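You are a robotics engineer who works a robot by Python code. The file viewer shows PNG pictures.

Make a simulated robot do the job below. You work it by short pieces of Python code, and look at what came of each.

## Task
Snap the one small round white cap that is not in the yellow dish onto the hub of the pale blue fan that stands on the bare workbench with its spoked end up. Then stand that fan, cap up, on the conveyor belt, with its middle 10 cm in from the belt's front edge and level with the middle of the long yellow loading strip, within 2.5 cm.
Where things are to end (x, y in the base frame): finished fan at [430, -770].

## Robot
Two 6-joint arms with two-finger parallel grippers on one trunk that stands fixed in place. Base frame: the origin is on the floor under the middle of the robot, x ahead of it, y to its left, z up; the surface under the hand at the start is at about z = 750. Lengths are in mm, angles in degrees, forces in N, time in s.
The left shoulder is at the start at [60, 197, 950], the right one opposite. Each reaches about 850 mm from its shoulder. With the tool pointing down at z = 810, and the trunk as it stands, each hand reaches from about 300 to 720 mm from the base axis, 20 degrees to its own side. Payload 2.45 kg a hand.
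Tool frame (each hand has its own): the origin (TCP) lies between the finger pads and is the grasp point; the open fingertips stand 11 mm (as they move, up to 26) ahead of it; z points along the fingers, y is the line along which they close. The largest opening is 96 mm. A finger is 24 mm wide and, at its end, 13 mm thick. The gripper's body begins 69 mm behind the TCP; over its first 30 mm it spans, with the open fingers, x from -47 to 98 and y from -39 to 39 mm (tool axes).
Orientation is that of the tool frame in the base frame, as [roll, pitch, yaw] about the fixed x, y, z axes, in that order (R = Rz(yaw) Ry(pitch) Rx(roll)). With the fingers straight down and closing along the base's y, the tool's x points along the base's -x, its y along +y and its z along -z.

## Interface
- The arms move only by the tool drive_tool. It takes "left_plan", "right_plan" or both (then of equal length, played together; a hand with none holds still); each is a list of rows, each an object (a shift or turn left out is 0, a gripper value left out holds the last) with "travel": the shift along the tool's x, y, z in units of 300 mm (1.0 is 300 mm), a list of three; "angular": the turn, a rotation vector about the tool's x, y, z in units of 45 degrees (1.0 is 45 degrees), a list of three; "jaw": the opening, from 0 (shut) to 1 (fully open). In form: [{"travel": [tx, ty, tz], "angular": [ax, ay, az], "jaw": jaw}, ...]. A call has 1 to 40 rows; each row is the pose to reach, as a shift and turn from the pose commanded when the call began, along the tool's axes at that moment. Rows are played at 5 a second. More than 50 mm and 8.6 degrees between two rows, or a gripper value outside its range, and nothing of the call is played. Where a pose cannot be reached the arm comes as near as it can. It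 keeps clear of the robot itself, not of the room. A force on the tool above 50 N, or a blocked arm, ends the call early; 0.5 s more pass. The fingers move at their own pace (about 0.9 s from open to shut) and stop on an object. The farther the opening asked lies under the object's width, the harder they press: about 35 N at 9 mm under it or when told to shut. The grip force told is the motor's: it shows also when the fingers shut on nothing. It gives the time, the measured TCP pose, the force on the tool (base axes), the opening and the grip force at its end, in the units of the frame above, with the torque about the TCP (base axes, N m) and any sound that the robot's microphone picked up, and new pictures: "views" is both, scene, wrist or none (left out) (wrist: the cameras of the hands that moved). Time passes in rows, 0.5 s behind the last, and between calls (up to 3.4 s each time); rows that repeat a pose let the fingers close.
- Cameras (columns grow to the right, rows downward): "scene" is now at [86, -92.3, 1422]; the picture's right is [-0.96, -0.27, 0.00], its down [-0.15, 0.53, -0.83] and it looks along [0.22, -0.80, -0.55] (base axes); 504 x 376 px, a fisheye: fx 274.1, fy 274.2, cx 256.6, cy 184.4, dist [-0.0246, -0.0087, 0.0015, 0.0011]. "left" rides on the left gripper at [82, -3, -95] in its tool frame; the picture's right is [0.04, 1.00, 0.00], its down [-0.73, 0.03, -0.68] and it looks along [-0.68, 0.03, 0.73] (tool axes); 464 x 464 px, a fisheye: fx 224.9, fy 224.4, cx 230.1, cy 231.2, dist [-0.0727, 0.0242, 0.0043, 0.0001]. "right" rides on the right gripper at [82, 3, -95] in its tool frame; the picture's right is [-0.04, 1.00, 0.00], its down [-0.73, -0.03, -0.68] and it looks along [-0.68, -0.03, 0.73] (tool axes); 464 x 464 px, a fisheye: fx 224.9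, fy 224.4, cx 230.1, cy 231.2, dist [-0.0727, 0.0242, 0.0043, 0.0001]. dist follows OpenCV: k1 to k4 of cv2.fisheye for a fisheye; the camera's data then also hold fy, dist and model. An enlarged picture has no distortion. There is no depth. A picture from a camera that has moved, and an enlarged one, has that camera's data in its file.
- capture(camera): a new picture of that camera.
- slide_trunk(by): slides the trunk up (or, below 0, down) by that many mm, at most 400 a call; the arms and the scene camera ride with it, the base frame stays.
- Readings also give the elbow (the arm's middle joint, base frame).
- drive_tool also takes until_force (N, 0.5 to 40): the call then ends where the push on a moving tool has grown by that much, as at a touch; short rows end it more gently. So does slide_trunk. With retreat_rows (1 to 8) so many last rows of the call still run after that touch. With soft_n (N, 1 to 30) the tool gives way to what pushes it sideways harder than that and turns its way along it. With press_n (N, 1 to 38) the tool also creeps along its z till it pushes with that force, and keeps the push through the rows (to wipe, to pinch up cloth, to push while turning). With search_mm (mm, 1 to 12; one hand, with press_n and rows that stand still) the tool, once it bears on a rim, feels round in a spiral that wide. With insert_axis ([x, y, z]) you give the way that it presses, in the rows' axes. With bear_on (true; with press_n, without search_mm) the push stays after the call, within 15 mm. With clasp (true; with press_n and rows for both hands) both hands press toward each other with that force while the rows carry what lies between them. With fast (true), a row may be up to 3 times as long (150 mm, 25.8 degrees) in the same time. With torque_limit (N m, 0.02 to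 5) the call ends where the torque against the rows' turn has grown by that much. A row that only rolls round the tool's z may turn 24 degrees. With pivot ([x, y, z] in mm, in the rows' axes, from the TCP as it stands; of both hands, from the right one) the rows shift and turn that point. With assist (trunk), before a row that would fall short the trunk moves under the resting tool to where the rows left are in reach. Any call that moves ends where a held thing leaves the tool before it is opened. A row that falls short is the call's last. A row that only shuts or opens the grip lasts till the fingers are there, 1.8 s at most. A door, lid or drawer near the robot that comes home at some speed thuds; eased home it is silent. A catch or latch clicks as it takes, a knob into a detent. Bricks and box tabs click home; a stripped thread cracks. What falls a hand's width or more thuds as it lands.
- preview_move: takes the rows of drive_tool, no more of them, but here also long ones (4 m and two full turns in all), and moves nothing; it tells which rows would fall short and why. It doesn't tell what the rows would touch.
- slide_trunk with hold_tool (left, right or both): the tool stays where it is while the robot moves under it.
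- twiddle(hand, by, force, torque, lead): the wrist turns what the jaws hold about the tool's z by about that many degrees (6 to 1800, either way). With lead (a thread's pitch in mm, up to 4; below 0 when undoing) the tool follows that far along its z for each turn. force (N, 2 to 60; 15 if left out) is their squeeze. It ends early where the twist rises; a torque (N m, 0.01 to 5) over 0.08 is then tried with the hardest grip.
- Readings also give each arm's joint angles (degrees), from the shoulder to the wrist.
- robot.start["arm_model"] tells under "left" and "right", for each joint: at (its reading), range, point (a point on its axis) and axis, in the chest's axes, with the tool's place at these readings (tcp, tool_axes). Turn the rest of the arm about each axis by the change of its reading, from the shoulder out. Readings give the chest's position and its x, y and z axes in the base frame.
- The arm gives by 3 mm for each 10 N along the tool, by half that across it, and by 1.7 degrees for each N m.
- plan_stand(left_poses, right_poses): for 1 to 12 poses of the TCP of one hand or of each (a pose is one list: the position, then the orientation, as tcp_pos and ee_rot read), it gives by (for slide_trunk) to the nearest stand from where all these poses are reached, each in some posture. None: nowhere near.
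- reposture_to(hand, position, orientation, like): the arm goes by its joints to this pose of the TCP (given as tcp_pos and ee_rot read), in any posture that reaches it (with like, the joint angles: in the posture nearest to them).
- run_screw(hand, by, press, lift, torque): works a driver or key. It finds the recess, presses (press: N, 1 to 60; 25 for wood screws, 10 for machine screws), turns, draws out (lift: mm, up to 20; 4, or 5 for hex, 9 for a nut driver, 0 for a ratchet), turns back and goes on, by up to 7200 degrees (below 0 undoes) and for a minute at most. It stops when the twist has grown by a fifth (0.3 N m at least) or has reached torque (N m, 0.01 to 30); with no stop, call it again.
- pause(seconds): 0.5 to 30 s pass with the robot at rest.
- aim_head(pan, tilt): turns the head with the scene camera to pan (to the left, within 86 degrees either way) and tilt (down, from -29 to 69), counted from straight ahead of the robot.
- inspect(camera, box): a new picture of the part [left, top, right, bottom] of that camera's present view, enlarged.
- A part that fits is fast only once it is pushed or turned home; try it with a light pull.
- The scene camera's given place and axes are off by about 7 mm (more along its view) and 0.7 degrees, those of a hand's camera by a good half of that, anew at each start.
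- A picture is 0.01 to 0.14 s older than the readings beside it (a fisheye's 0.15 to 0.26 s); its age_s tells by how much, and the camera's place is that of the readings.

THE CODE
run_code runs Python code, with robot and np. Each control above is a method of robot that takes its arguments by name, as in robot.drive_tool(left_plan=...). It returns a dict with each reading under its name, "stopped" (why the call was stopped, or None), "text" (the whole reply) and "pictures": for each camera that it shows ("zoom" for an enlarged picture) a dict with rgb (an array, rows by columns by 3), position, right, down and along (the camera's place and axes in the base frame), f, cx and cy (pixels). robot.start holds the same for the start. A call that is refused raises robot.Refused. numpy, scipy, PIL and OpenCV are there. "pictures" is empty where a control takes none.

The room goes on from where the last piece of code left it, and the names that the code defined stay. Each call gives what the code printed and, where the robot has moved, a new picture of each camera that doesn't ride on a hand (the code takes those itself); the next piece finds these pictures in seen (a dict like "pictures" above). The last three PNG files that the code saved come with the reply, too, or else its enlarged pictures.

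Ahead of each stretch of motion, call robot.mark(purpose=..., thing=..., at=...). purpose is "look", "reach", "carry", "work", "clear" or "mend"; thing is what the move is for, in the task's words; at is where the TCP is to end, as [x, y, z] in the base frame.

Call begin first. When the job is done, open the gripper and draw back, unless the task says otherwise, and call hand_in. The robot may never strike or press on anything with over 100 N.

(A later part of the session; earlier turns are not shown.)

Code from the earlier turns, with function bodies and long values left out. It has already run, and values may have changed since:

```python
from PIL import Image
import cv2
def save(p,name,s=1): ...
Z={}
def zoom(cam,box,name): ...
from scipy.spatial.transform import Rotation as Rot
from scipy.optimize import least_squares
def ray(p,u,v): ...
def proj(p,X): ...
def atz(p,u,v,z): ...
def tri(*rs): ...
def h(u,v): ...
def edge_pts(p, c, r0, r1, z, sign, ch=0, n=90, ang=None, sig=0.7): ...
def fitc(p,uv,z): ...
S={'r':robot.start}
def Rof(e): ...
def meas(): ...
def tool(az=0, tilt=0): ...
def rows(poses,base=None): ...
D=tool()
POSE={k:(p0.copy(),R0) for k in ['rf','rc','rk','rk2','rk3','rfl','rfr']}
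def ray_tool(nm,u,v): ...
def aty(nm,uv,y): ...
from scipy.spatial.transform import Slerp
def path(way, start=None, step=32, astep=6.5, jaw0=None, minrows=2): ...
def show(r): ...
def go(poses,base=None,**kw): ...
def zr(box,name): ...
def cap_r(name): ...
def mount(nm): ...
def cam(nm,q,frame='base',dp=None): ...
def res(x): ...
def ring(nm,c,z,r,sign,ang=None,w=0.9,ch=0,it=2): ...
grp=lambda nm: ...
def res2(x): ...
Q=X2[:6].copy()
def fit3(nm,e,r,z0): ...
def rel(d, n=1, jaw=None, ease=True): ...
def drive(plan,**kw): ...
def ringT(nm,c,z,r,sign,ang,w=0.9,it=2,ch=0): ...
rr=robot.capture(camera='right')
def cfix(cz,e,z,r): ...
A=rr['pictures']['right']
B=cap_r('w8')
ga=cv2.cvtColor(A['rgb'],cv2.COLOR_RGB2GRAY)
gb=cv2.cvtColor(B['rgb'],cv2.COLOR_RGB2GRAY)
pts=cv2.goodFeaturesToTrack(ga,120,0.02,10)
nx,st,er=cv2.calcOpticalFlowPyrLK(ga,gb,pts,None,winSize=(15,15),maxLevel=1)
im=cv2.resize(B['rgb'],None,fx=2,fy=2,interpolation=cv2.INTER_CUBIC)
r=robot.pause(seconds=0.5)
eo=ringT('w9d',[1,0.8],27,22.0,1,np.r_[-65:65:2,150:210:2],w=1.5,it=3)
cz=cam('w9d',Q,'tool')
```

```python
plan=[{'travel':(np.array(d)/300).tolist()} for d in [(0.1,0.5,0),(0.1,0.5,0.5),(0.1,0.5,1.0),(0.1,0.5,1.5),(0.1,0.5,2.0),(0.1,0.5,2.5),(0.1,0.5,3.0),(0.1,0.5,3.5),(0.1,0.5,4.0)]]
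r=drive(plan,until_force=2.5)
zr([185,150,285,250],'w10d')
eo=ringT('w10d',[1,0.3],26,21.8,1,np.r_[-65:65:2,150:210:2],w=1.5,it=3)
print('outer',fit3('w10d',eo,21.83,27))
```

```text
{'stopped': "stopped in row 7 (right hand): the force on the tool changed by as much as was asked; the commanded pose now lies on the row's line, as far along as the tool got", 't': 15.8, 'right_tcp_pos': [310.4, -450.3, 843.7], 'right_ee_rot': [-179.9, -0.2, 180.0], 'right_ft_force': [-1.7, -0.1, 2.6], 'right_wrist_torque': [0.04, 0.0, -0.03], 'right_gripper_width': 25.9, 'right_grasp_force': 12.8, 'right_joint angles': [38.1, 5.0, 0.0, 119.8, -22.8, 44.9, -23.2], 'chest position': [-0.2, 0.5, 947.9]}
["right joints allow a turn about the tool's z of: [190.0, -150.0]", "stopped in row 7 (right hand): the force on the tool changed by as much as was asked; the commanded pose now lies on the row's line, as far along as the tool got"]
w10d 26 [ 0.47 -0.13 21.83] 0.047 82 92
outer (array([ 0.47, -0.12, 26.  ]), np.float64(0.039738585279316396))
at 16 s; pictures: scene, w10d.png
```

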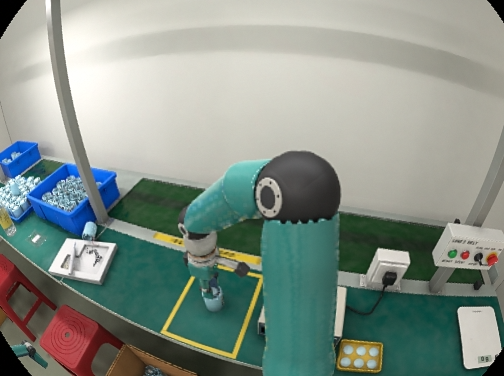

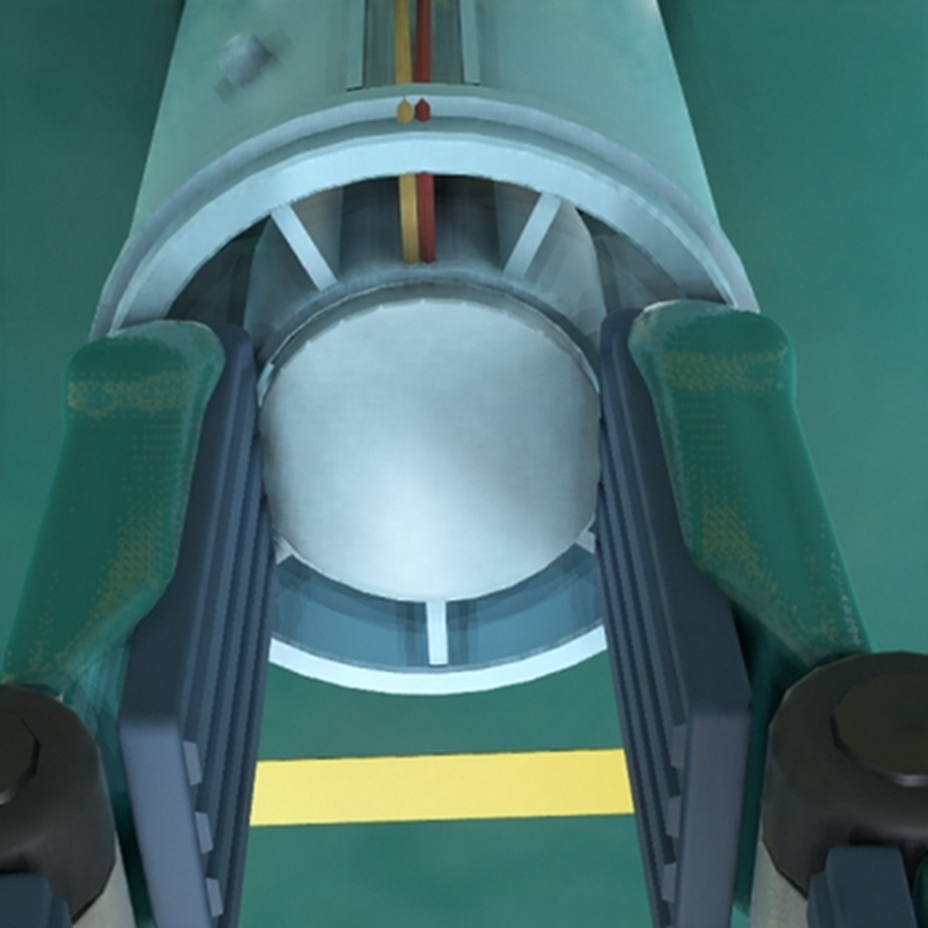

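```python
zr([207,165,255,213],'w10e'); None
```

```text
at 16 s; pictures: w10e.png
```

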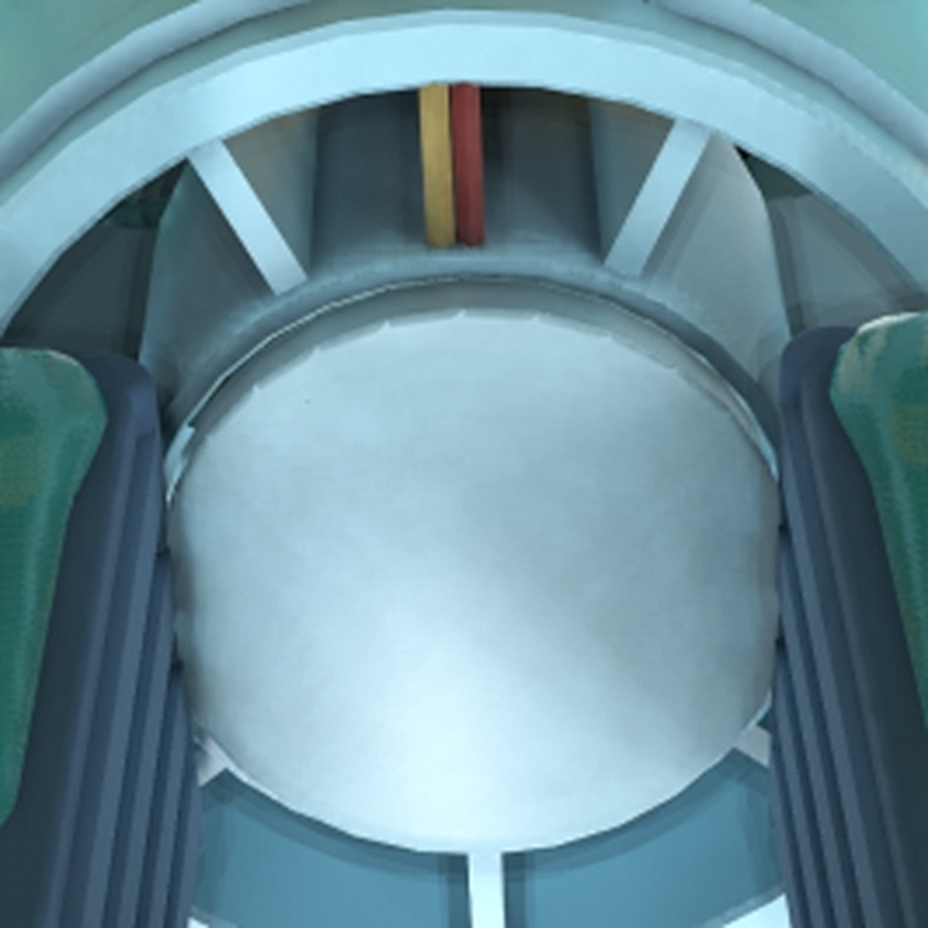

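```python
robot.mark(purpose='clear',thing='white cap',at=[310.4,-450.3,852])
plan=[{'jaw':0.34},{'jaw':0.34},{'jaw':0.34,'travel':[0,0,-3/300]},{'jaw':0.34,'travel':[0,0,-7/300]},{'jaw':0.34,'travel':[0,0,-9/300]}]
r=drive(plan)
zr([195,150,270,225],'w11d'); None
```

```text
{'stopped': None, 't': 17.4, 'right_tcp_pos': [311.3, -450.2, 852.3], 'right_ee_rot': [-179.9, -0.2, 180.0], 'right_ft_force': [0.0, 0.4, 0.6], 'right_wrist_torque': [0.02, -0.01, 0.03], 'right_gripper_width': 32.9, 'right_grasp_force': 0.0, 'right_joint angles': [37.7, 4.1, 0.0, 119.1, -22.3, 46.5, -23.7], 'chest position': [-0.0, 0.4, 947.9]}
["right joints allow a turn about the tool's z of: [190.0, -150.0]"]
at 17 s; pictures: scene, w11d.png
```

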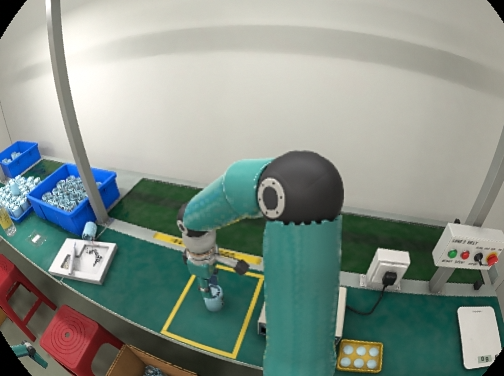

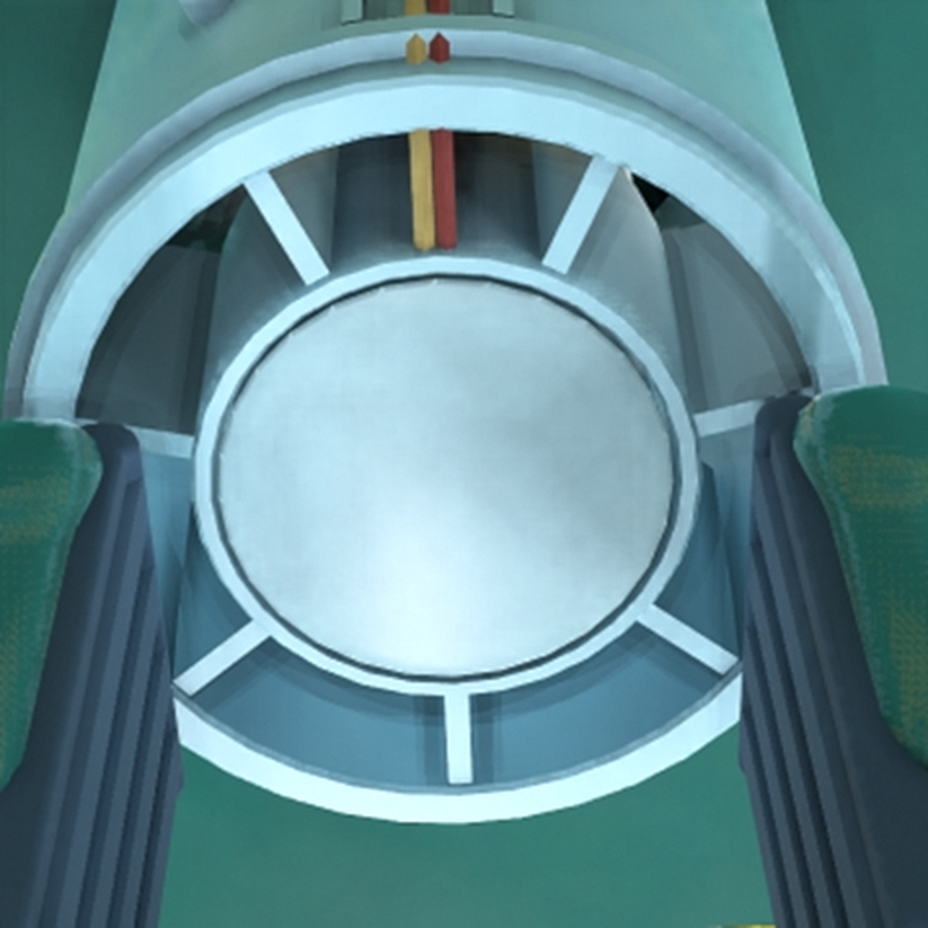

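```python
robot.mark(purpose='work',thing='white cap',at=[310.5,-450.3,844])
r=drive([{'jaw':0.15},{'jaw':0.0,'travel':[0.3/300,0,1.5/300]},{'jaw':0.0,'travel':[0.6/300,0,3.5/300]}])
r=drive([{'jaw':0.0}]*5,press_n=25)
print(r['text'])
zr([185,150,285,250],'w12d'); None
```

```text
{'stopped': None, 't': 18.9, 'right_tcp_pos': [309.0, -450.5, 849.9], 'right_ee_rot': [-179.9, -0.3, 180.0], 'right_ft_force': [0.4, 0.4, -0.1], 'right_wrist_torque': [0.03, -0.01, -0.01], 'right_gripper_width': 0.0, 'right_grasp_force': 28.6, 'right_joint angles': [38.0, 4.3, 0.0, 119.6, -22.5, 45.9, -23.6], 'chest position': [-0.0, 0.3, 947.9]}
["right joints allow a turn about the tool's z of: [190.0, -150.0]"]
{'stopped': None, 't': 20.1, 'right_tcp_pos': [309.9, -449.8, 842.0], 'right_ee_rot': [-179.5, 0.3, -180.0], 'right_ft_force': [-0.6, 1.6, 24.3], 'right_wrist_torque': [0.06, 0.04, -0.02], 'right_gripper_width': 0.0, 'right_grasp_force': 29.2, 'right_joint angles': [38.4, 5.1, 0.0, 120.4, -23.2, 43.7, -23.0], 'chest position': [-0.4, 0.5, 949.9]}
["right joints allow a turn about the tool's z of: [190.0, -150.0]", 'heard: snap']
t: 20.1
left_tcp_pos: [437.3, -2.8, 1045.9]
left_ee_rot: [-180.0, 0.0, -179.9]
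left_ft_force: [-0.2, -0.1, -0.2]
left_mean force: [0.14, -0.01, 0.04]
left_wrist_torque: [0.01, -0.05, 0.0]
left_gripper_width: 96.2
left_grasp_force: 0.1
left_joint angles: [-38.2, 29.9, 0.0, 75.6, -15.6, 87.4, 40.6]
left_elbow: [215.0, 175.2, 1248.2]
right_tcp_pos: [309.9, -449.8, 842.0]
right_ee_rot: [-179.5, 0.3, -180.0]
right_ft_force: [-0.6, 1.6, 24.3]
right_mean force: [-0.1, 1.15, 13.58]
right_wrist_torque: [0.06, 0.04, -0.02]
right_gripper_width: 0.0
right_grasp_force: 29.2
right_joint angles: [38.4, 5.1, 0.0, 120.4, -23.2, 43.7, -23.0]
right_elbow: [112.7, -349.4, 1247.0]
right joints allow a turn about the tool's z of: [190.0, -150.0]
trunk travel left (down, up): [-425.0, 165.0]
chest position: [-0.4, 0.5, 949.9]
chest axes: [[1.0, 0.0001, 0.0006], [0.0, 1.0, -0.0014], [-0.0006, 0.0014, 1.0]]
head pan, tilt: [-74.6, 33.5]
heard: snap
at 20 s; pictures: scene, w12d.png
```

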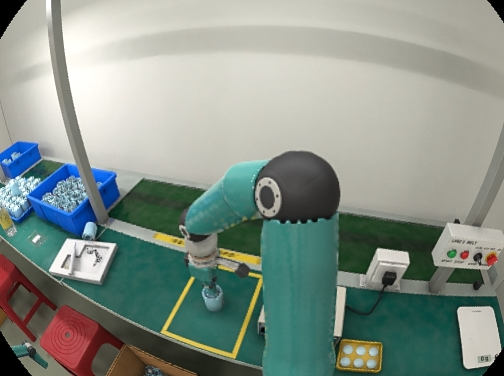

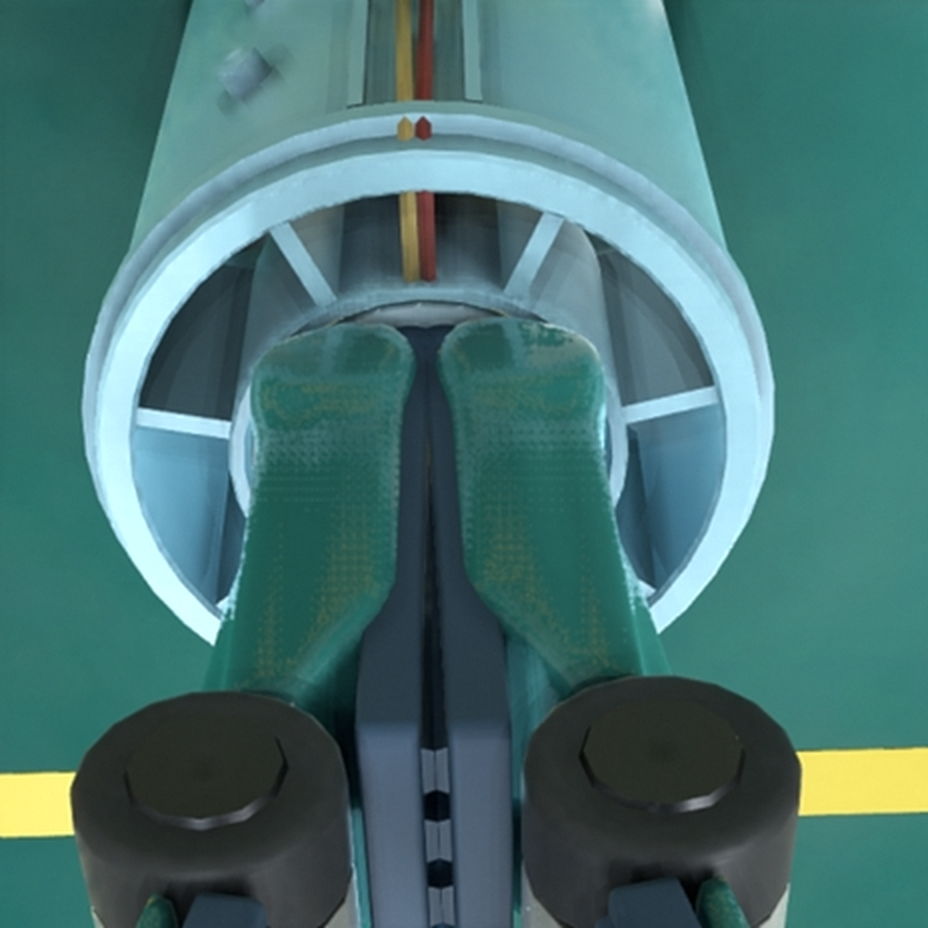

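```python
AM=robot.start['arm_model']['right']; chest=np.array([0,0.4,947.9])
idx=[0,1,3,4,5,6]
def fk(j):
    T=np.eye(4); pts=[]
    for i in range(7):
        a=np.array(AM['axis'][i]); p=np.array(AM['point'][i])
        pts.append((T@np.r_[p,1])[:3]+chest)
        if np.linalg.norm(a)<.5: continue
        R=Rot.from_rotvec(a/np.linalg.norm(a)*np.radians(j[i]-AM['at'][i])).as_matrix()
        Ti=np.eye(4); Ti[:3,:3]=R; Ti[:3,3]=p-R@p; T=T@Ti
    return (T@np.r_[AM['tcp'],1])[:3]+chest, Rot.from_matrix(T[:3,:3]@np.array(AM['tool_axes']).T), pts
print(fk(S['r']['right_joint angles'])[0])
def ik(p,R,j0):
    j=np.array(j0,float)
    def f(x):
        jj=j.copy(); jj[idx]=x; pp,RR,_=fk(jj); return np.r_[pp-p,(RR*R.inv()).as_rotvec()*200]
    s=least_squares(f,j[idx]); j[idx]=s.x; return j,np.linalg.norm(s.fun)
fx,fy=310.5,-450.3
for azp,tl,aze in [(-20,22,-55),(-20,25,-55),(-20,25,-45),(-15,28,-45),(0,25,-50)]:
    print('---',azp,tl,aze)
    j=S['r']['right_joint angles']
    way=[([fx,fy,856],D,0.3),([fx-5,fy+2,845],tool(azp*.7,tl*.7),.8),([fx,fy,797],tool(azp,tl),.8),([fx+3,fy-8,835],tool(azp,tl),.8),([370,-610,845],tool((azp+aze)/2,tl),.8),([430,-770,825],tool(aze,tl),.8),([430,-770,797],tool(aze,tl),.8)]
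    for k,(p,R,_) in enumerate(path(way)):
        j,err=ik(p,R,j)
        if k%2==0: print(p.round(),j.round(),round(err,1))
    print(p.round(),j.round(),round(err,1))
```

```text
[ 309.44 -450.29  842.01]
--- -20 22 -55
[ 310. -450.  856.] [ 38.   4.   0. 119. -22.  47. -24.] 0.0
[ 309. -450.  854.] [ 40.   2.   0. 122. -20.  41. -23.] 0.0
[ 306. -448.  847.] [ 44.  -2.   0. 130. -15.  26. -22.] 0.0
[ 311. -451.  798.] [ 48.   4.   0. 139. -26.   4.  -6.] 0.0
[ 319. -473.  839.] [ 48.  -1.   0. 132. -10.  15. -22.] 0.0
[ 343. -538.  844.] [ 50.   6.   0. 118. -11.  20. -16.] 0.0
[ 370. -610.  845.] [ 51.  15.   0. 101. -13.  27.  -8.] 0.0
[ 397. -682.  843.] [ 53.  26.   0.  81. -13.  36.  -2.] 0.0
[ 420. -745.  836.] [ 54.  38.   0.  56. -13.  47.   2.] 0.0
[ 430. -770.  827.] [ 54.  46.   0.  42. -13.  54.   3.] 0.0
[ 430. -770.  797.] [ 55.  48.   0.  44. -13.  50.   3.] 0.0
[ 430. -770.  797.] [ 55.  48.   0.  44. -13.  50.   3.] 0.0
--- -20 25 -55
[ 310. -450.  856.] [ 38.   4.   0. 119. -22.  47. -24.] 0.0
[ 309. -450.  854.] [ 40.   2.   0. 122. -20.  41. -24.] 0.0
[ 306. -448.  848.] [ 44.  -3.   0. 131. -13.  26. -24.] 0.0
[ 310. -450.  797.] [ 50.   3.   0. 141. -43.  -1.   9.] 0.0
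[ 318. -470.  838.] [ 49.  -2.   0. 135.  -0.  10. -32.] 0.0
[ 342. -534.  843.] [ 51.   5.   0. 122.  -6.  15. -21.] 0.0
[ 369. -608.  845.] [ 52.  14.   0. 105. -12.  22.  -9.] 0.0
[ 396. -680.  843.] [ 53.  24.   0.  85. -14.  31.  -2.] 0.0
[ 420. -744.  836.] [ 54.  36.   0.  62. -14.  41.   3.] 0.0
[ 430. -770.  827.] [ 54.  43.   0.  49. -14.  47.   4.] 0.0
[ 430. -770.  797.] [ 55.  45.   0.  51. -14.  43.   4.] 0.0
[ 430. -770.  797.] [ 55.  45.   0.  51. -14.  43.   4.] 0.0
--- -20 25 -45
[ 310. -450.  856.] [ 38.   4.   0. 119. -22.  47. -24.] 0.0
[ 309. -450.  854.] [ 40.   2.   0. 122. -20.  41. -24.] 0.0
[ 306. -448.  848.] [ 44.  -3.   0. 131. -13.  26. -24.] 0.0
[ 310. -450.  797.] [ 50.   3.   0. 141. -43.  -1.   9.] 0.0
[ 318. -470.  838.] [ 49.  -1.   0. 135.   0.  10. -33.] 0.0
[ 342. -534.  843.] [ 51.   5.   0. 121.  -2.  16. -28.] 0.0
[ 369. -608.  845.] [ 53.  14.   0. 104.  -4.  23. -21.] 0.0
[ 396. -680.  843.] [ 54.  24.   0.  84.  -6.  32. -16.] 0.0
[ 420. -744.  836.] [ 55.  36.   0.  61.  -6.  42. -13.] 0.0
[ 430. -770.  827.] [ 56.  44.   0.  48.  -7.  48. -12.] 0.0
[ 430. -770.  797.] [ 57.  46.   0.  49.  -6.  44. -12.] 0.0
[ 430. -770.  797.] [ 57.  46.   0.  49.  -6.  44. -12.] 0.0
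--- -15 28 -45
[ 310. -450.  856.] [ 38.   4.   0. 119. -22.  47. -24.] 0.0
[ 309. -450.  854.] [ 40.   1.   0. 122. -19.  41. -25.] 0.0
[ 306. -448.  848.] [ 46.  -3.   0. 132.  -8.  24. -33.] 0.0
[ 310. -450.  797.] [  53.    4.    0.  142.  113.    7. -153.] 0.0
[ 318. -470.  838.] [ 52.  -2.   0. 135.  34.  10. -72.] 0.0
[ 342. -534.  843.] [ 53.   5.   0. 123.  17.  14. -51.] 0.0
[ 369. -608.  845.] [ 54.  13.   0. 106.   5.  19. -33.] 0.0
[ 396. -680.  843.] [ 55.  23.   0.  87.  -2.  27. -22.] 0.0
[ 420. -744.  836.] [ 56.  35.   0.  65.  -5.  36. -14.] 0.0
[ 430. -770.  827.] [ 56.  41.   0.  54.  -6.  41. -12.] 0.0
[ 430. -770.  797.] [ 57.  43.   0.  55.  -6.  37. -13.] 0.0
[ 430. -770.  797.] [ 57.  43.   0.  55.  -6.  37. -13.] 0.0
--- 0 25 -50
[ 310. -450.  856.] [ 38.   4.   0. 119. -22.  47. -24.] 0.0
[ 308. -449.  853.] [ 41.   1.   0. 124. -16.  38. -31.] 0.0
[ 306. -448.  837.] [ 50.  -1.   0. 132.   8.  22. -60.] 0.0
[ 312. -455.  823.] [ 54.   1.   0. 134.  32.  17. -86.] 0.0
[ 326. -493.  841.] [ 54.   2.   0. 126.  22.  22. -73.] 0.0
[ 354. -567.  845.] [ 55.  10.   0. 111.  11.  24. -50.] 0.0
[ 380. -638.  845.] [ 55.  18.   0.  95.   1.  28. -30.] 0.0
[ 409. -713.  840.] [ 55.  30.   0.  73.  -7.  36. -13.] 0.0
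[ 427. -761.  832.] [ 55.  41.   0.  53. -10.  45.  -5.] 0.0
[ 430. -770.  816.] [ 55.  44.   0.  49. -10.  45.  -4.] 0.0
[ 430. -770.  797.] [ 56.  45.   0.  50. -10.  43.  -4.] 0.0
at 20 s; pictures: none, as the robot has not moved
```

```python
Z['z0']=z0=dict(position=Z['sf']['position'],right=Z['sf']['right'],down=Z['sf']['down'],along=Z['sf']['along'],f=720.6,cx=379.6,cy=-108.4)
print('far top corner',tri(ray(z0,427,143),ray(cam('rk3',Q),*h(575,100))))
print('far bottom corner',atz(cam('rk3',Q),*h(728,157),750))
print('near bottom',atz(z0,386,334,750),atz(cam('w1',Q),*h(293,110),750))
o=atz(z0,386,334,750)
for zz in (800,810,820,830): print(zz,atz(z0,386,293,zz),atz(cam('w1',Q),*h(168,92),zz))
print('ring', atz(robot.start['pictures']['scene'],293,298,840))
for azp,tl,aze in [(-5,23,-50),(-10,22,-50)]:
    print('---',azp,tl,aze)
    j=S['r']['right_joint angles']
    R=tool(azp,tl)
    for nm,v in [('cam',[82,0,-95]),('body',[98,-39,-69]),('body',[98,39,-69])]: print(nm,np.array([fx,fy,794])+R.apply(v))
    way=[([fx,fy,856],D,0.3),([fx-5,fy+2,845],tool(azp*.7,tl*.7),.8),([fx,fy,794],R,.8),([fx+3,fy-8,835],R,.8),([370,-610,845],tool((azp+aze)/2,tl),.8),([430,-770,825],tool(aze,tl),.8),([430,-770,794],tool(aze,tl),.8)]
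    for k,(p,R,_) in enumerate(path(way,step=20)):
        j,err=ik(p,R,j)
        if k<12 or k%4==0: print(p.round(),j.round(),round(err,1))
```

```text
far top corner (array([ 165.44, -544.93,  819.03]), [3.6261154180654396, 3.6261154180652904])
far bottom corner [ 170.75 -538.84  750.  ]
near bottom [ 163.57 -395.43  750.  ] [ 169.36 -394.08  750.  ]
800 [ 166.26 -404.49  800.  ] [ 158.34 -411.35  800.  ]
810 [ 164.97 -399.47  810.  ] [ 161.09 -404.81  810.  ]
820 [ 163.68 -394.45  820.  ] [ 163.84 -398.27  820.  ]
830 [ 162.39 -389.43  830.  ] [ 166.59 -391.73  830.  ]
ring [  97.75 -473.94  840.  ]
--- -5 23 -50
cam [ 198.33 -440.49  849.41]
body [ 190.38 -478.94  819.22]
body [ 197.18 -401.24  819.22]
[ 310. -450.  854.] [ 38.   4.   0. 119. -22.  46. -24.] 0.0
[ 310. -450.  856.] [ 38.   4.   0. 119. -22.  46. -24.] 0.0
[ 309. -450.  854.] [ 40.   2.   0. 122. -19.  42. -27.] 0.0
[ 307. -449.  851.] [ 43.  -0.   0. 126. -14.  34. -32.] 0.0
[ 306. -448.  847.] [ 46.  -2.   0. 130.  -7.  27. -40.] 0.0
[ 306. -448.  836.] [ 48.  -1.   0. 132.   1.  21. -48.] 0.0
[ 308. -449.  813.] [ 51.   2.   0. 135.  14.  14. -63.] 0.0
[ 310. -450.  795.] [ 52.   5.   0. 136.  34.  10. -84.] 0.0
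[ 311. -452.  803.] [ 52.   4.   0. 136.  29.  11. -78.] 0.0
[ 313. -456.  829.] [ 51.  -0.   0. 134.  18.  16. -66.] 0.0
[ 315. -462.  836.] [ 51.  -1.   0. 132.  16.  18. -64.] 0.0
[ 319. -474.  839.] [ 52.   0.   0. 129.  14.  19. -62.] 0.0
[ 326. -491.  841.] [ 52.   2.   0. 126.  12.  20. -58.] 0.0
[ 360. -582.  845.] [ 53.  12.   0. 107.   2.  25. -35.] 0.0
[ 393. -672.  843.] [ 54.  24.   0.  84.  -6.  34. -17.] 0.0
[ 423. -751.  835.] [ 55.  39.   0.  54. -10.  47.  -6.] 0.0
[ 430. -770.  818.] [ 55.  46.   0.  44. -10.  50.  -4.] 0.0
--- -10 22 -50
cam [ 200.58 -430.92  851.36]
body [ 188.79 -468.44  821.26]
body [ 202.33 -391.63  821.26]
[ 310. -450.  854.] [ 38.   4.   0. 119. -22.  46. -24.] 0.0
[ 310. -450.  856.] [ 38.   4.   0. 119. -22.  46. -24.] 0.0
[ 309. -450.  854.] [ 39.   2.   0. 122. -20.  42. -25.] 0.0
[ 307. -449.  851.] [ 42.  -0.   0. 126. -16.  35. -28.] 0.0
[ 306. -448.  847.] [ 45.  -2.   0. 130. -10.  27. -33.] 0.0
[ 306. -448.  837.] [ 47.  -2.   0. 132.  -5.  21. -38.] 0.0
[ 308. -449.  815.] [ 49.   1.   0. 135.   3.  13. -46.] 0.0
[ 310. -450.  796.] [ 51.   4.   0. 137.  20.   7. -63.] 0.0
[ 311. -452.  802.] [ 50.   4.   0. 136.  16.   9. -60.] 0.0
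[ 313. -456.  828.] [ 50.  -0.   0. 134.   8.  14. -51.] 0.0
[ 315. -462.  836.] [ 50.  -1.   0. 132.   7.  17. -49.] 0.0
[ 319. -473.  839.] [ 50.   0.   0. 130.   6.  18. -48.] 0.0
[ 325. -490.  841.] [ 50.   2.   0. 127.   5.  19. -45.] 0.0
[ 359. -582.  845.] [ 52.  12.   0. 107.  -3.  26. -27.] 0.0
[ 393. -671.  843.] [ 54.  24.   0.  83.  -8.  35. -14.] 0.0
[ 423. -751.  835.] [ 55.  40.   0.  53. -10.  49.  -6.] 0.0
[ 430. -770.  818.] [ 55.  47.   0.  42. -10.  53.  -4.] 0.0
at 20 s; pictures: none, as the robot has not moved
```

```python
RG=tool(-5,23)
robot.mark(purpose='reach',thing='pale blue fan',at=[fx,fy,797])
p0,R0=meas()
sl=Slerp([0,1],Rot.concatenate([D,RG]))
pre=np.array([fx,fy,797])-RG.apply([0,0,38])
ps=[([fx,fy,853],D,0.0),([fx-1,fy,863],sl(.12),0.3),([fx-4,fy,867],sl(.33),0.6),([fx-9,fy+.5,865],sl(.56),0.8),([fx-14,fy+1,857],sl(.78),0.8),([fx-17,fy+1.4,845],sl(.94),0.8),(pre,RG,0.8)]
print(pre)
pv=robot.preview_move(right_plan=rows(ps+[([fx,fy,797],RG,.8),([fx+3,fy-8,835],RG,.8),([370,-610,845],tool(-27,23),.8),([430,-770,825],tool(-50,23),.8),([430,-770,790],tool(-50,23),.8)])); print(pv['text'])
if 'every row' in pv['text']:
    r=go(ps)
    zr([165,135,305,275],'w13d')
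```

```text
[ 295.71 -449.01  831.98]
every row is in reach
{'stopped': None, 't': 21.9, 'right_tcp_pos': [294.4, -449.2, 822.4], 'right_ee_rot': [179.6, 22.8, 174.6], 'right_ft_force': [-0.4, -0.1, 0.5], 'right_wrist_torque': [0.0, -0.02, 0.04], 'right_gripper_width': 76.9, 'right_grasp_force': 0.0, 'right_joint angles': [53.9, -1.5, 0.0, 136.8, 24.3, 15.5, -74.5], 'chest position': [-0.1, 0.5, 948.9]}
["right joints allow a turn about the tool's z of: [250.0, -100.0]"]
at 22 s; pictures: scene, w13d.png
```

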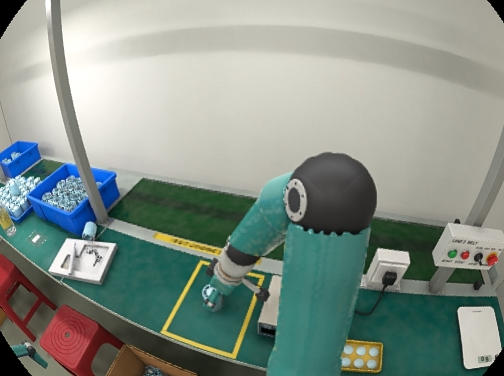

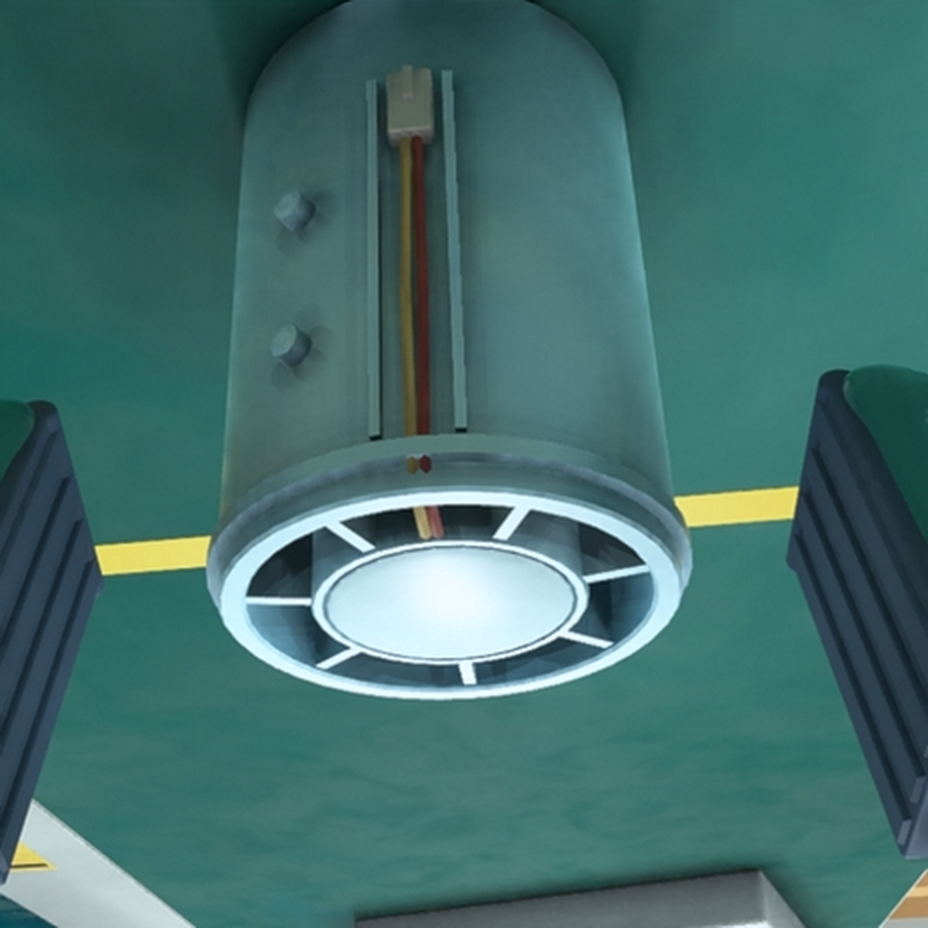

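```python
p0,R0=meas()
gp=np.array([fx,fy,797.])
ps=[(p0+(gp-p0)*k,Slerp([0,1],Rot.concatenate([R0,RG]))(k),j) for k,j in [(0.35,0.78),(0.75,0.72),(1,0.64),(1,0.5),(1,0.44),(1,0.44)]]
r=go(ps)
cap_r('w14'); None
```

```text
{'stopped': None, 't': 24.3, 'right_tcp_pos': [310.7, -450.1, 796.2], 'right_ee_rot': [-179.8, 22.8, 175.5], 'right_ft_force': [0.0, -0.6, 2.7], 'right_wrist_torque': [-0.01, -0.01, 0.0], 'right_gripper_width': 51.0, 'right_grasp_force': 32.2, 'right_joint angles': [52.1, 4.2, 0.0, 136.3, 31.6, 10.1, -81.2], 'chest position': [-0.2, 0.5, 948.9]}
["right joints allow a turn about the tool's z of: [250.0, -90.0]"]
at 24 s; pictures: scene, w14.png
```

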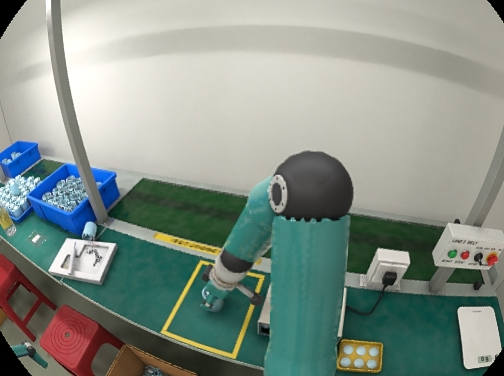

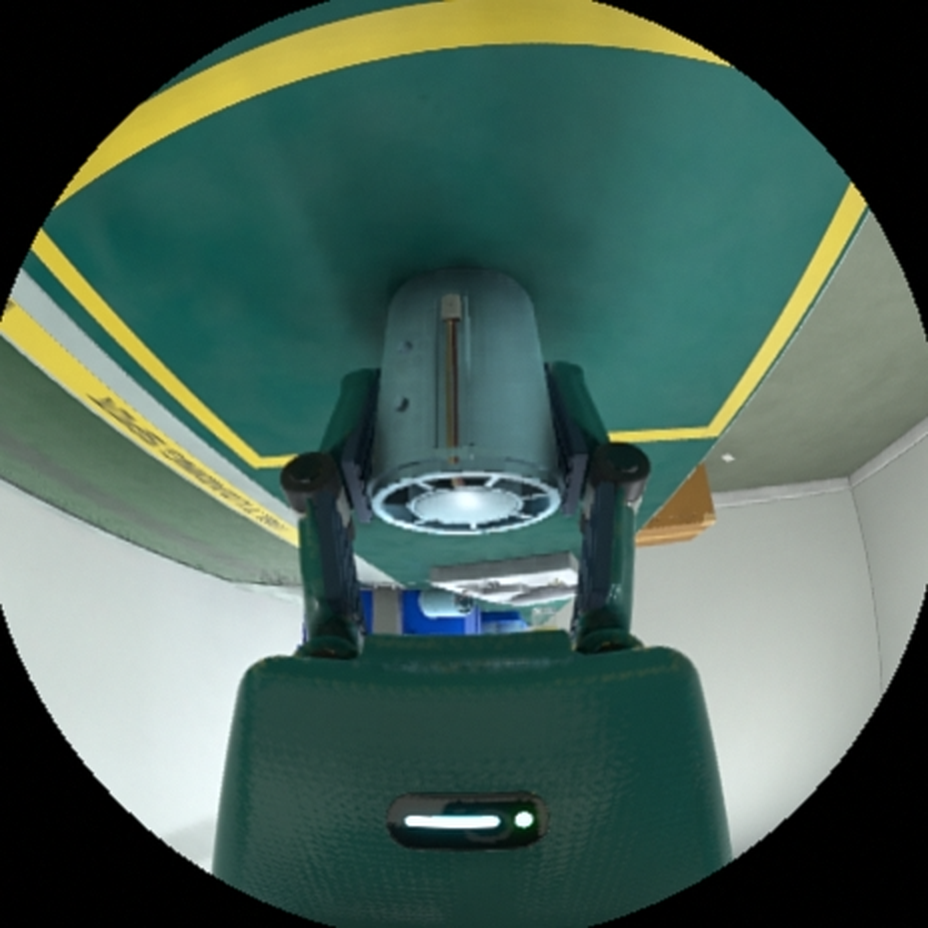

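```python
print('strip near end',tri(ray(cam('rk3',Q),*h(316,562)),ray(cam('w8',Q),*h(85,240))),tri(ray(cam('rk3',Q),*h(440,554)),ray(cam('w8',Q),*h(117,226))))
print('strip far end',tri(ray(cam('rfl',Q),*h(698,658)),ray(cam('w8',Q),*h(301,623))))
for nm,uv in [('rk3',(316,562)),('rk3',(440,554)),('rfl',(698,658)),('w8',(301,623)),('w8',(276,626)),('rk3',(270,565)),('rk3',(287,560)),('rk3',(100,569)),('w8',(40,263))]: print(nm,uv,atz(cam(nm,Q),*h(*uv),750))
a=atz(cam('rk3',Q),*h(20,574),750); b=atz(cam('rk3',Q),*h(250,563),750); print(a,b)
for zz in (740,750,760): print(zz,atz(cam('rk3',Q),*h(150,567),zz),atz(cam('w8',Q),*h(45,260),zz),atz(Z['sl'],*h(975,420),zz))
```

```text
strip near end (array([ 231.85, -662.75,  739.22]), [0.34687264282823504, 0.3468726428281217]) (array([ 231.97, -631.41,  741.28]), [0.1757524965574963, 0.17575249655748051])
strip far end (array([ 638.12, -632.74,  740.4 ]), [0.6593399187236224, 0.6593399187236479])
rk3 (316, 562) [ 231.58 -656.87  750.  ]
rk3 (440, 554) [ 231.3  -627.17  750.  ]
rfl (698, 658) [ 629.23 -627.45  750.  ]
w8 (301, 623) [ 618.43 -624.51  750.  ]
w8 (276, 626) [ 631.78 -659.3   750.  ]
rk3 (270, 565) [ 231.69 -667.93  750.  ]
rk3 (287, 560) [ 230.95 -663.46  750.  ]
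rk3 (100, 569) [ 230.82 -708.19  750.  ]
w8 (40, 263) [ 230.94 -699.38  750.  ]
[ 230.97 -727.55  750.  ] [ 231.14 -672.42  750.  ]
740 [ 231.48 -702.64  740.  ] [ 230.88 -706.15  740.  ] [ 223.88 -714.98  740.  ]
750 [ 230.93 -696.25  750.  ] [ 230.81 -693.28  750.  ] [ 221.85 -705.85  750.  ]
760 [ 230.37 -689.87  760.  ] [ 230.74 -680.41  760.  ] [ 219.83 -696.72  760.  ]
at 24 s; pictures: none, as the robot has not moved
```

```python
p0,R0=meas()
FANT=R0.inv().apply(np.array([fx,fy,p0[2]])-p0); print(FANT)
Rz=lambda a: Rot.from_euler('z',a,degrees=True)
RE=Rz(-45)*R0
robot.mark(purpose='carry',thing='finished fan',at=[430,-770,794])
way=[([fx+1,fy-2,822],R0,None),([fx+14,fy-36,846],Rz(-5)*R0,None),([370,-610,850],Rz(-22)*R0,None),([420,-745,838],Rz(-42)*R0,None),([430,-770,812],RE,None)]
ps=[(p,R,None) for p,R,_ in path(way,step=27)]
for p,R,_ in ps: print(p)
pv=robot.preview_move(right_plan=rows(ps+[([430,-770,780],RE,None)])); print(pv['text'])
if 'every row' in pv['text']:
    r=go(ps); cap_r('w15')
```

```text
[ 0.17 -0.22 -0.07]
[ 310.94 -450.76  810.74]
[ 311.87 -453.29  824.92]
[ 317.25 -467.3   838.76]
[ 325.27 -488.34  846.16]
[ 333.26 -509.79  847.58]
[ 342.19 -534.05  848.7 ]
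[ 351.78 -560.26  849.47]
[ 361.67 -587.33  849.89]
[ 371.51 -614.09  849.99]
[ 381.45 -641.2   849.45]
[ 391.33 -668.23  848.1 ]
[ 400.68 -693.69  845.98]
[ 409.1  -716.38  843.23]
[ 416.31 -735.46  840.03]
[ 422.17 -750.53  835.41]
[ 426.65 -761.76  823.42]
[ 430. -770.  812.]
every row is in reach
{'stopped': None, 't': 28.2, 'right_tcp_pos': [429.8, -769.8, 811.9], 'right_ee_rot': [-179.7, 23.0, 130.3], 'right_ft_force': [-0.1, -0.3, -0.2], 'right_wrist_torque': [0.0, -0.03, -0.03], 'right_gripper_width': 51.0, 'right_grasp_force': 32.9, 'right_joint angles': [55.2, 45.8, 0.0, 45.5, -10.3, 49.5, -4.3], 'chest position': [0.0, 0.3, 948.9]}
["right joints allow a turn about the tool's z of: [170.0, -160.0]"]
at 28 s; pictures: scene, w15.png
```

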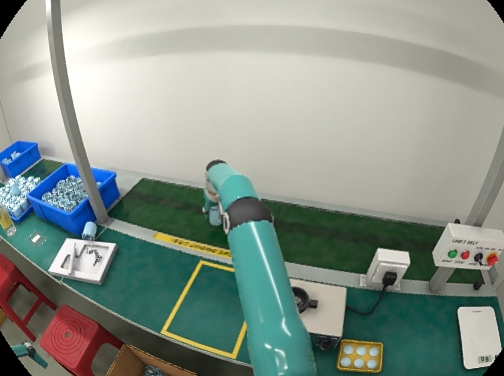

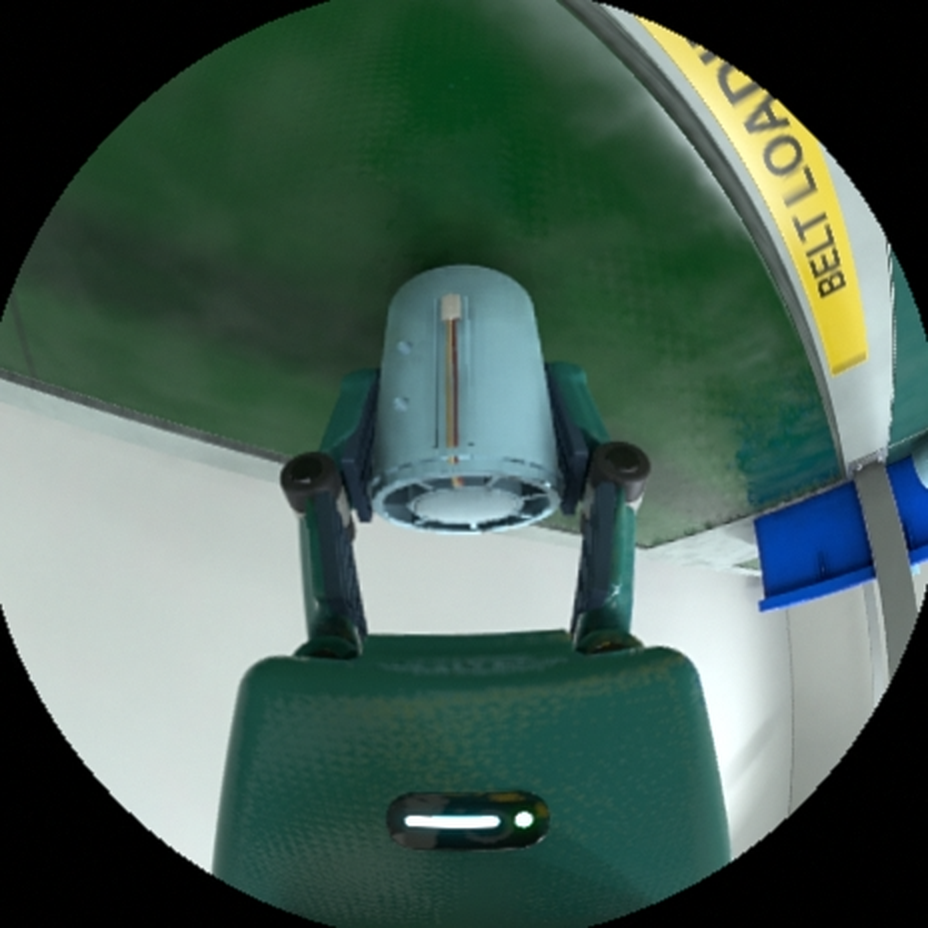

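```python
p0,R0=meas()
ps=[(np.array([p0[0],p0[1],z]),R0,None) for z in [808,804,801]+list(np.arange(799,781,-1.5))]
r=go(ps,until_force=3.5)
cap_r('w16')
print('belt edge',[atz(cam('w16',Q),*h(*uv),748) for uv in [(700,165),(760,255)]])
```

```text
{'stopped': "stopped in row 12 (right hand): the force on the tool changed by as much as was asked; the commanded pose now lies on the row's line, as far along as the tool got", 't': 31.0, 'right_tcp_pos': [429.4, -771.4, 792.9], 'right_ee_rot': [-179.8, 23.0, 130.3], 'right_ft_force': [-0.3, -0.7, 1.4], 'right_wrist_torque': [0.06, -0.03, 0.04], 'right_gripper_width': 51.0, 'right_grasp_force': 32.5, 'right_joint angles': [55.8, 47.2, 0.0, 46.2, -10.2, 47.3, -4.5], 'chest position': [-0.1, 0.5, 948.9]}
["right joints allow a turn about the tool's z of: [170.0, -160.0]", "stopped in row 12 (right hand): the force on the tool changed by as much as was asked; the commanded pose now lies on the row's line, as far along as the tool got"]
belt edge [array([ 433.28, -678.77,  748.  ]), array([ 475.73, -677.83,  748.  ])]
at 31 s; pictures: scene, w16.png
```

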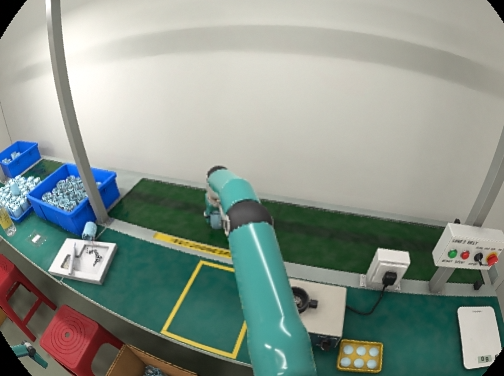

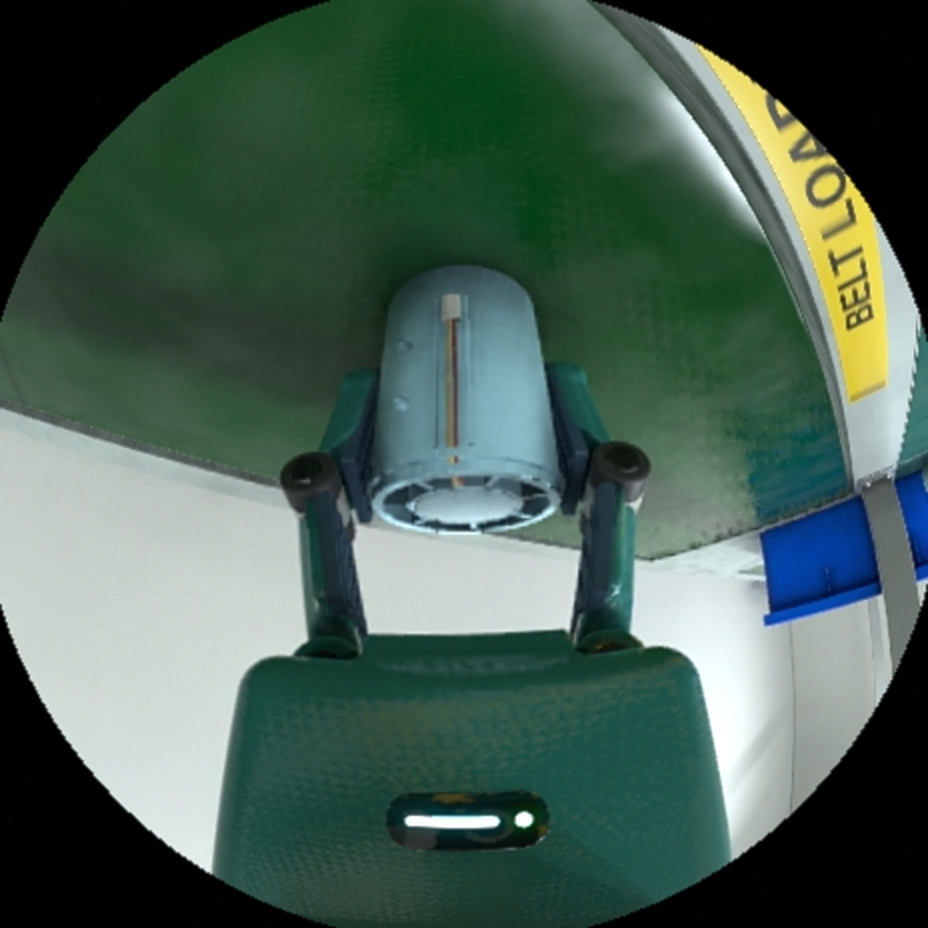

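```python
p0,R0=meas()
end=np.array([372,-672,915.])
robot.mark(purpose='clear',thing='finished fan',at=end.tolist())
b=R0.apply([0,0,-1])
ps=[(p0,R0,0.65),(p0,R0,0.85),(p0+b*8,R0,0.95),(p0+b*28,R0,1),(p0+b*55,R0,1),(p0+b*82+np.array([-6,10,0]),R0,1)]
last=ps[-1][0]
ps+=[(last+(end-last)*k,R0,1) for k in (0.45,0.82,1)]
r=go(ps)
```

```text
{'stopped': None, 't': 33.9, 'right_tcp_pos': [372.4, -671.0, 917.6], 'right_ee_rot': [-179.7, 22.9, 130.3], 'right_ft_force': [0.0, -0.5, 0.4], 'right_wrist_torque': [-0.01, 0.03, 0.0], 'right_gripper_width': 95.7, 'right_grasp_force': 0.1, 'right_joint angles': [51.6, 15.8, 0.0, 83.3, -15.1, 42.7, 2.9], 'chest position': [0.0, 0.4, 948.9]}
["right joints allow a turn about the tool's z of: [170.0, -170.0]"]
at 34 s; pictures: scene
```

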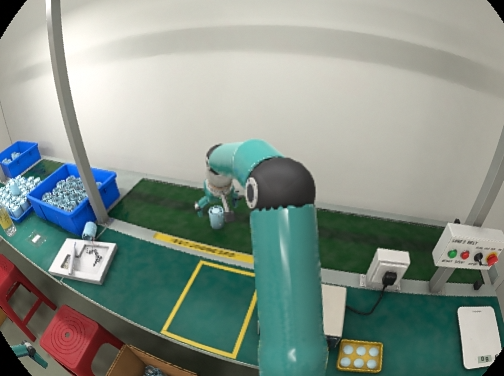

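```python
p=cap_r('w17')
uv=proj(cam('w17',Q),[430,-771,790])[0]; print(uv)
zr([uv[0]-45,uv[1]-45,uv[0]+45,uv[1]+45],'w17f')
cz=cam('w17f',Q)
e=edge_pts(cz,[429.5,-771],19,24,813.5,1); print(fitc(cz,e,813.5))
zoom('scene',[150,170,270,290],'send')
```

```text
[216.62 173.69]
(array([ 430.21, -769.94,   22.04]), np.float64(0.05695389604760592))
send (504, 504, 3) {'position': array([  86.2,  -92.3, 1422. ]), 'right': array([-0.96, -0.27,  0.  ]), 'down': array([-0.15,  0.53, -0.83]), 'along': array([ 0.22, -0.8 , -0.55]), 'f': 1029.9, 'cx': 450.6, 'cy': 57.3, 'age_s': 0.253}
at 34 s; pictures: w17.png, w17f.png, send.png
```

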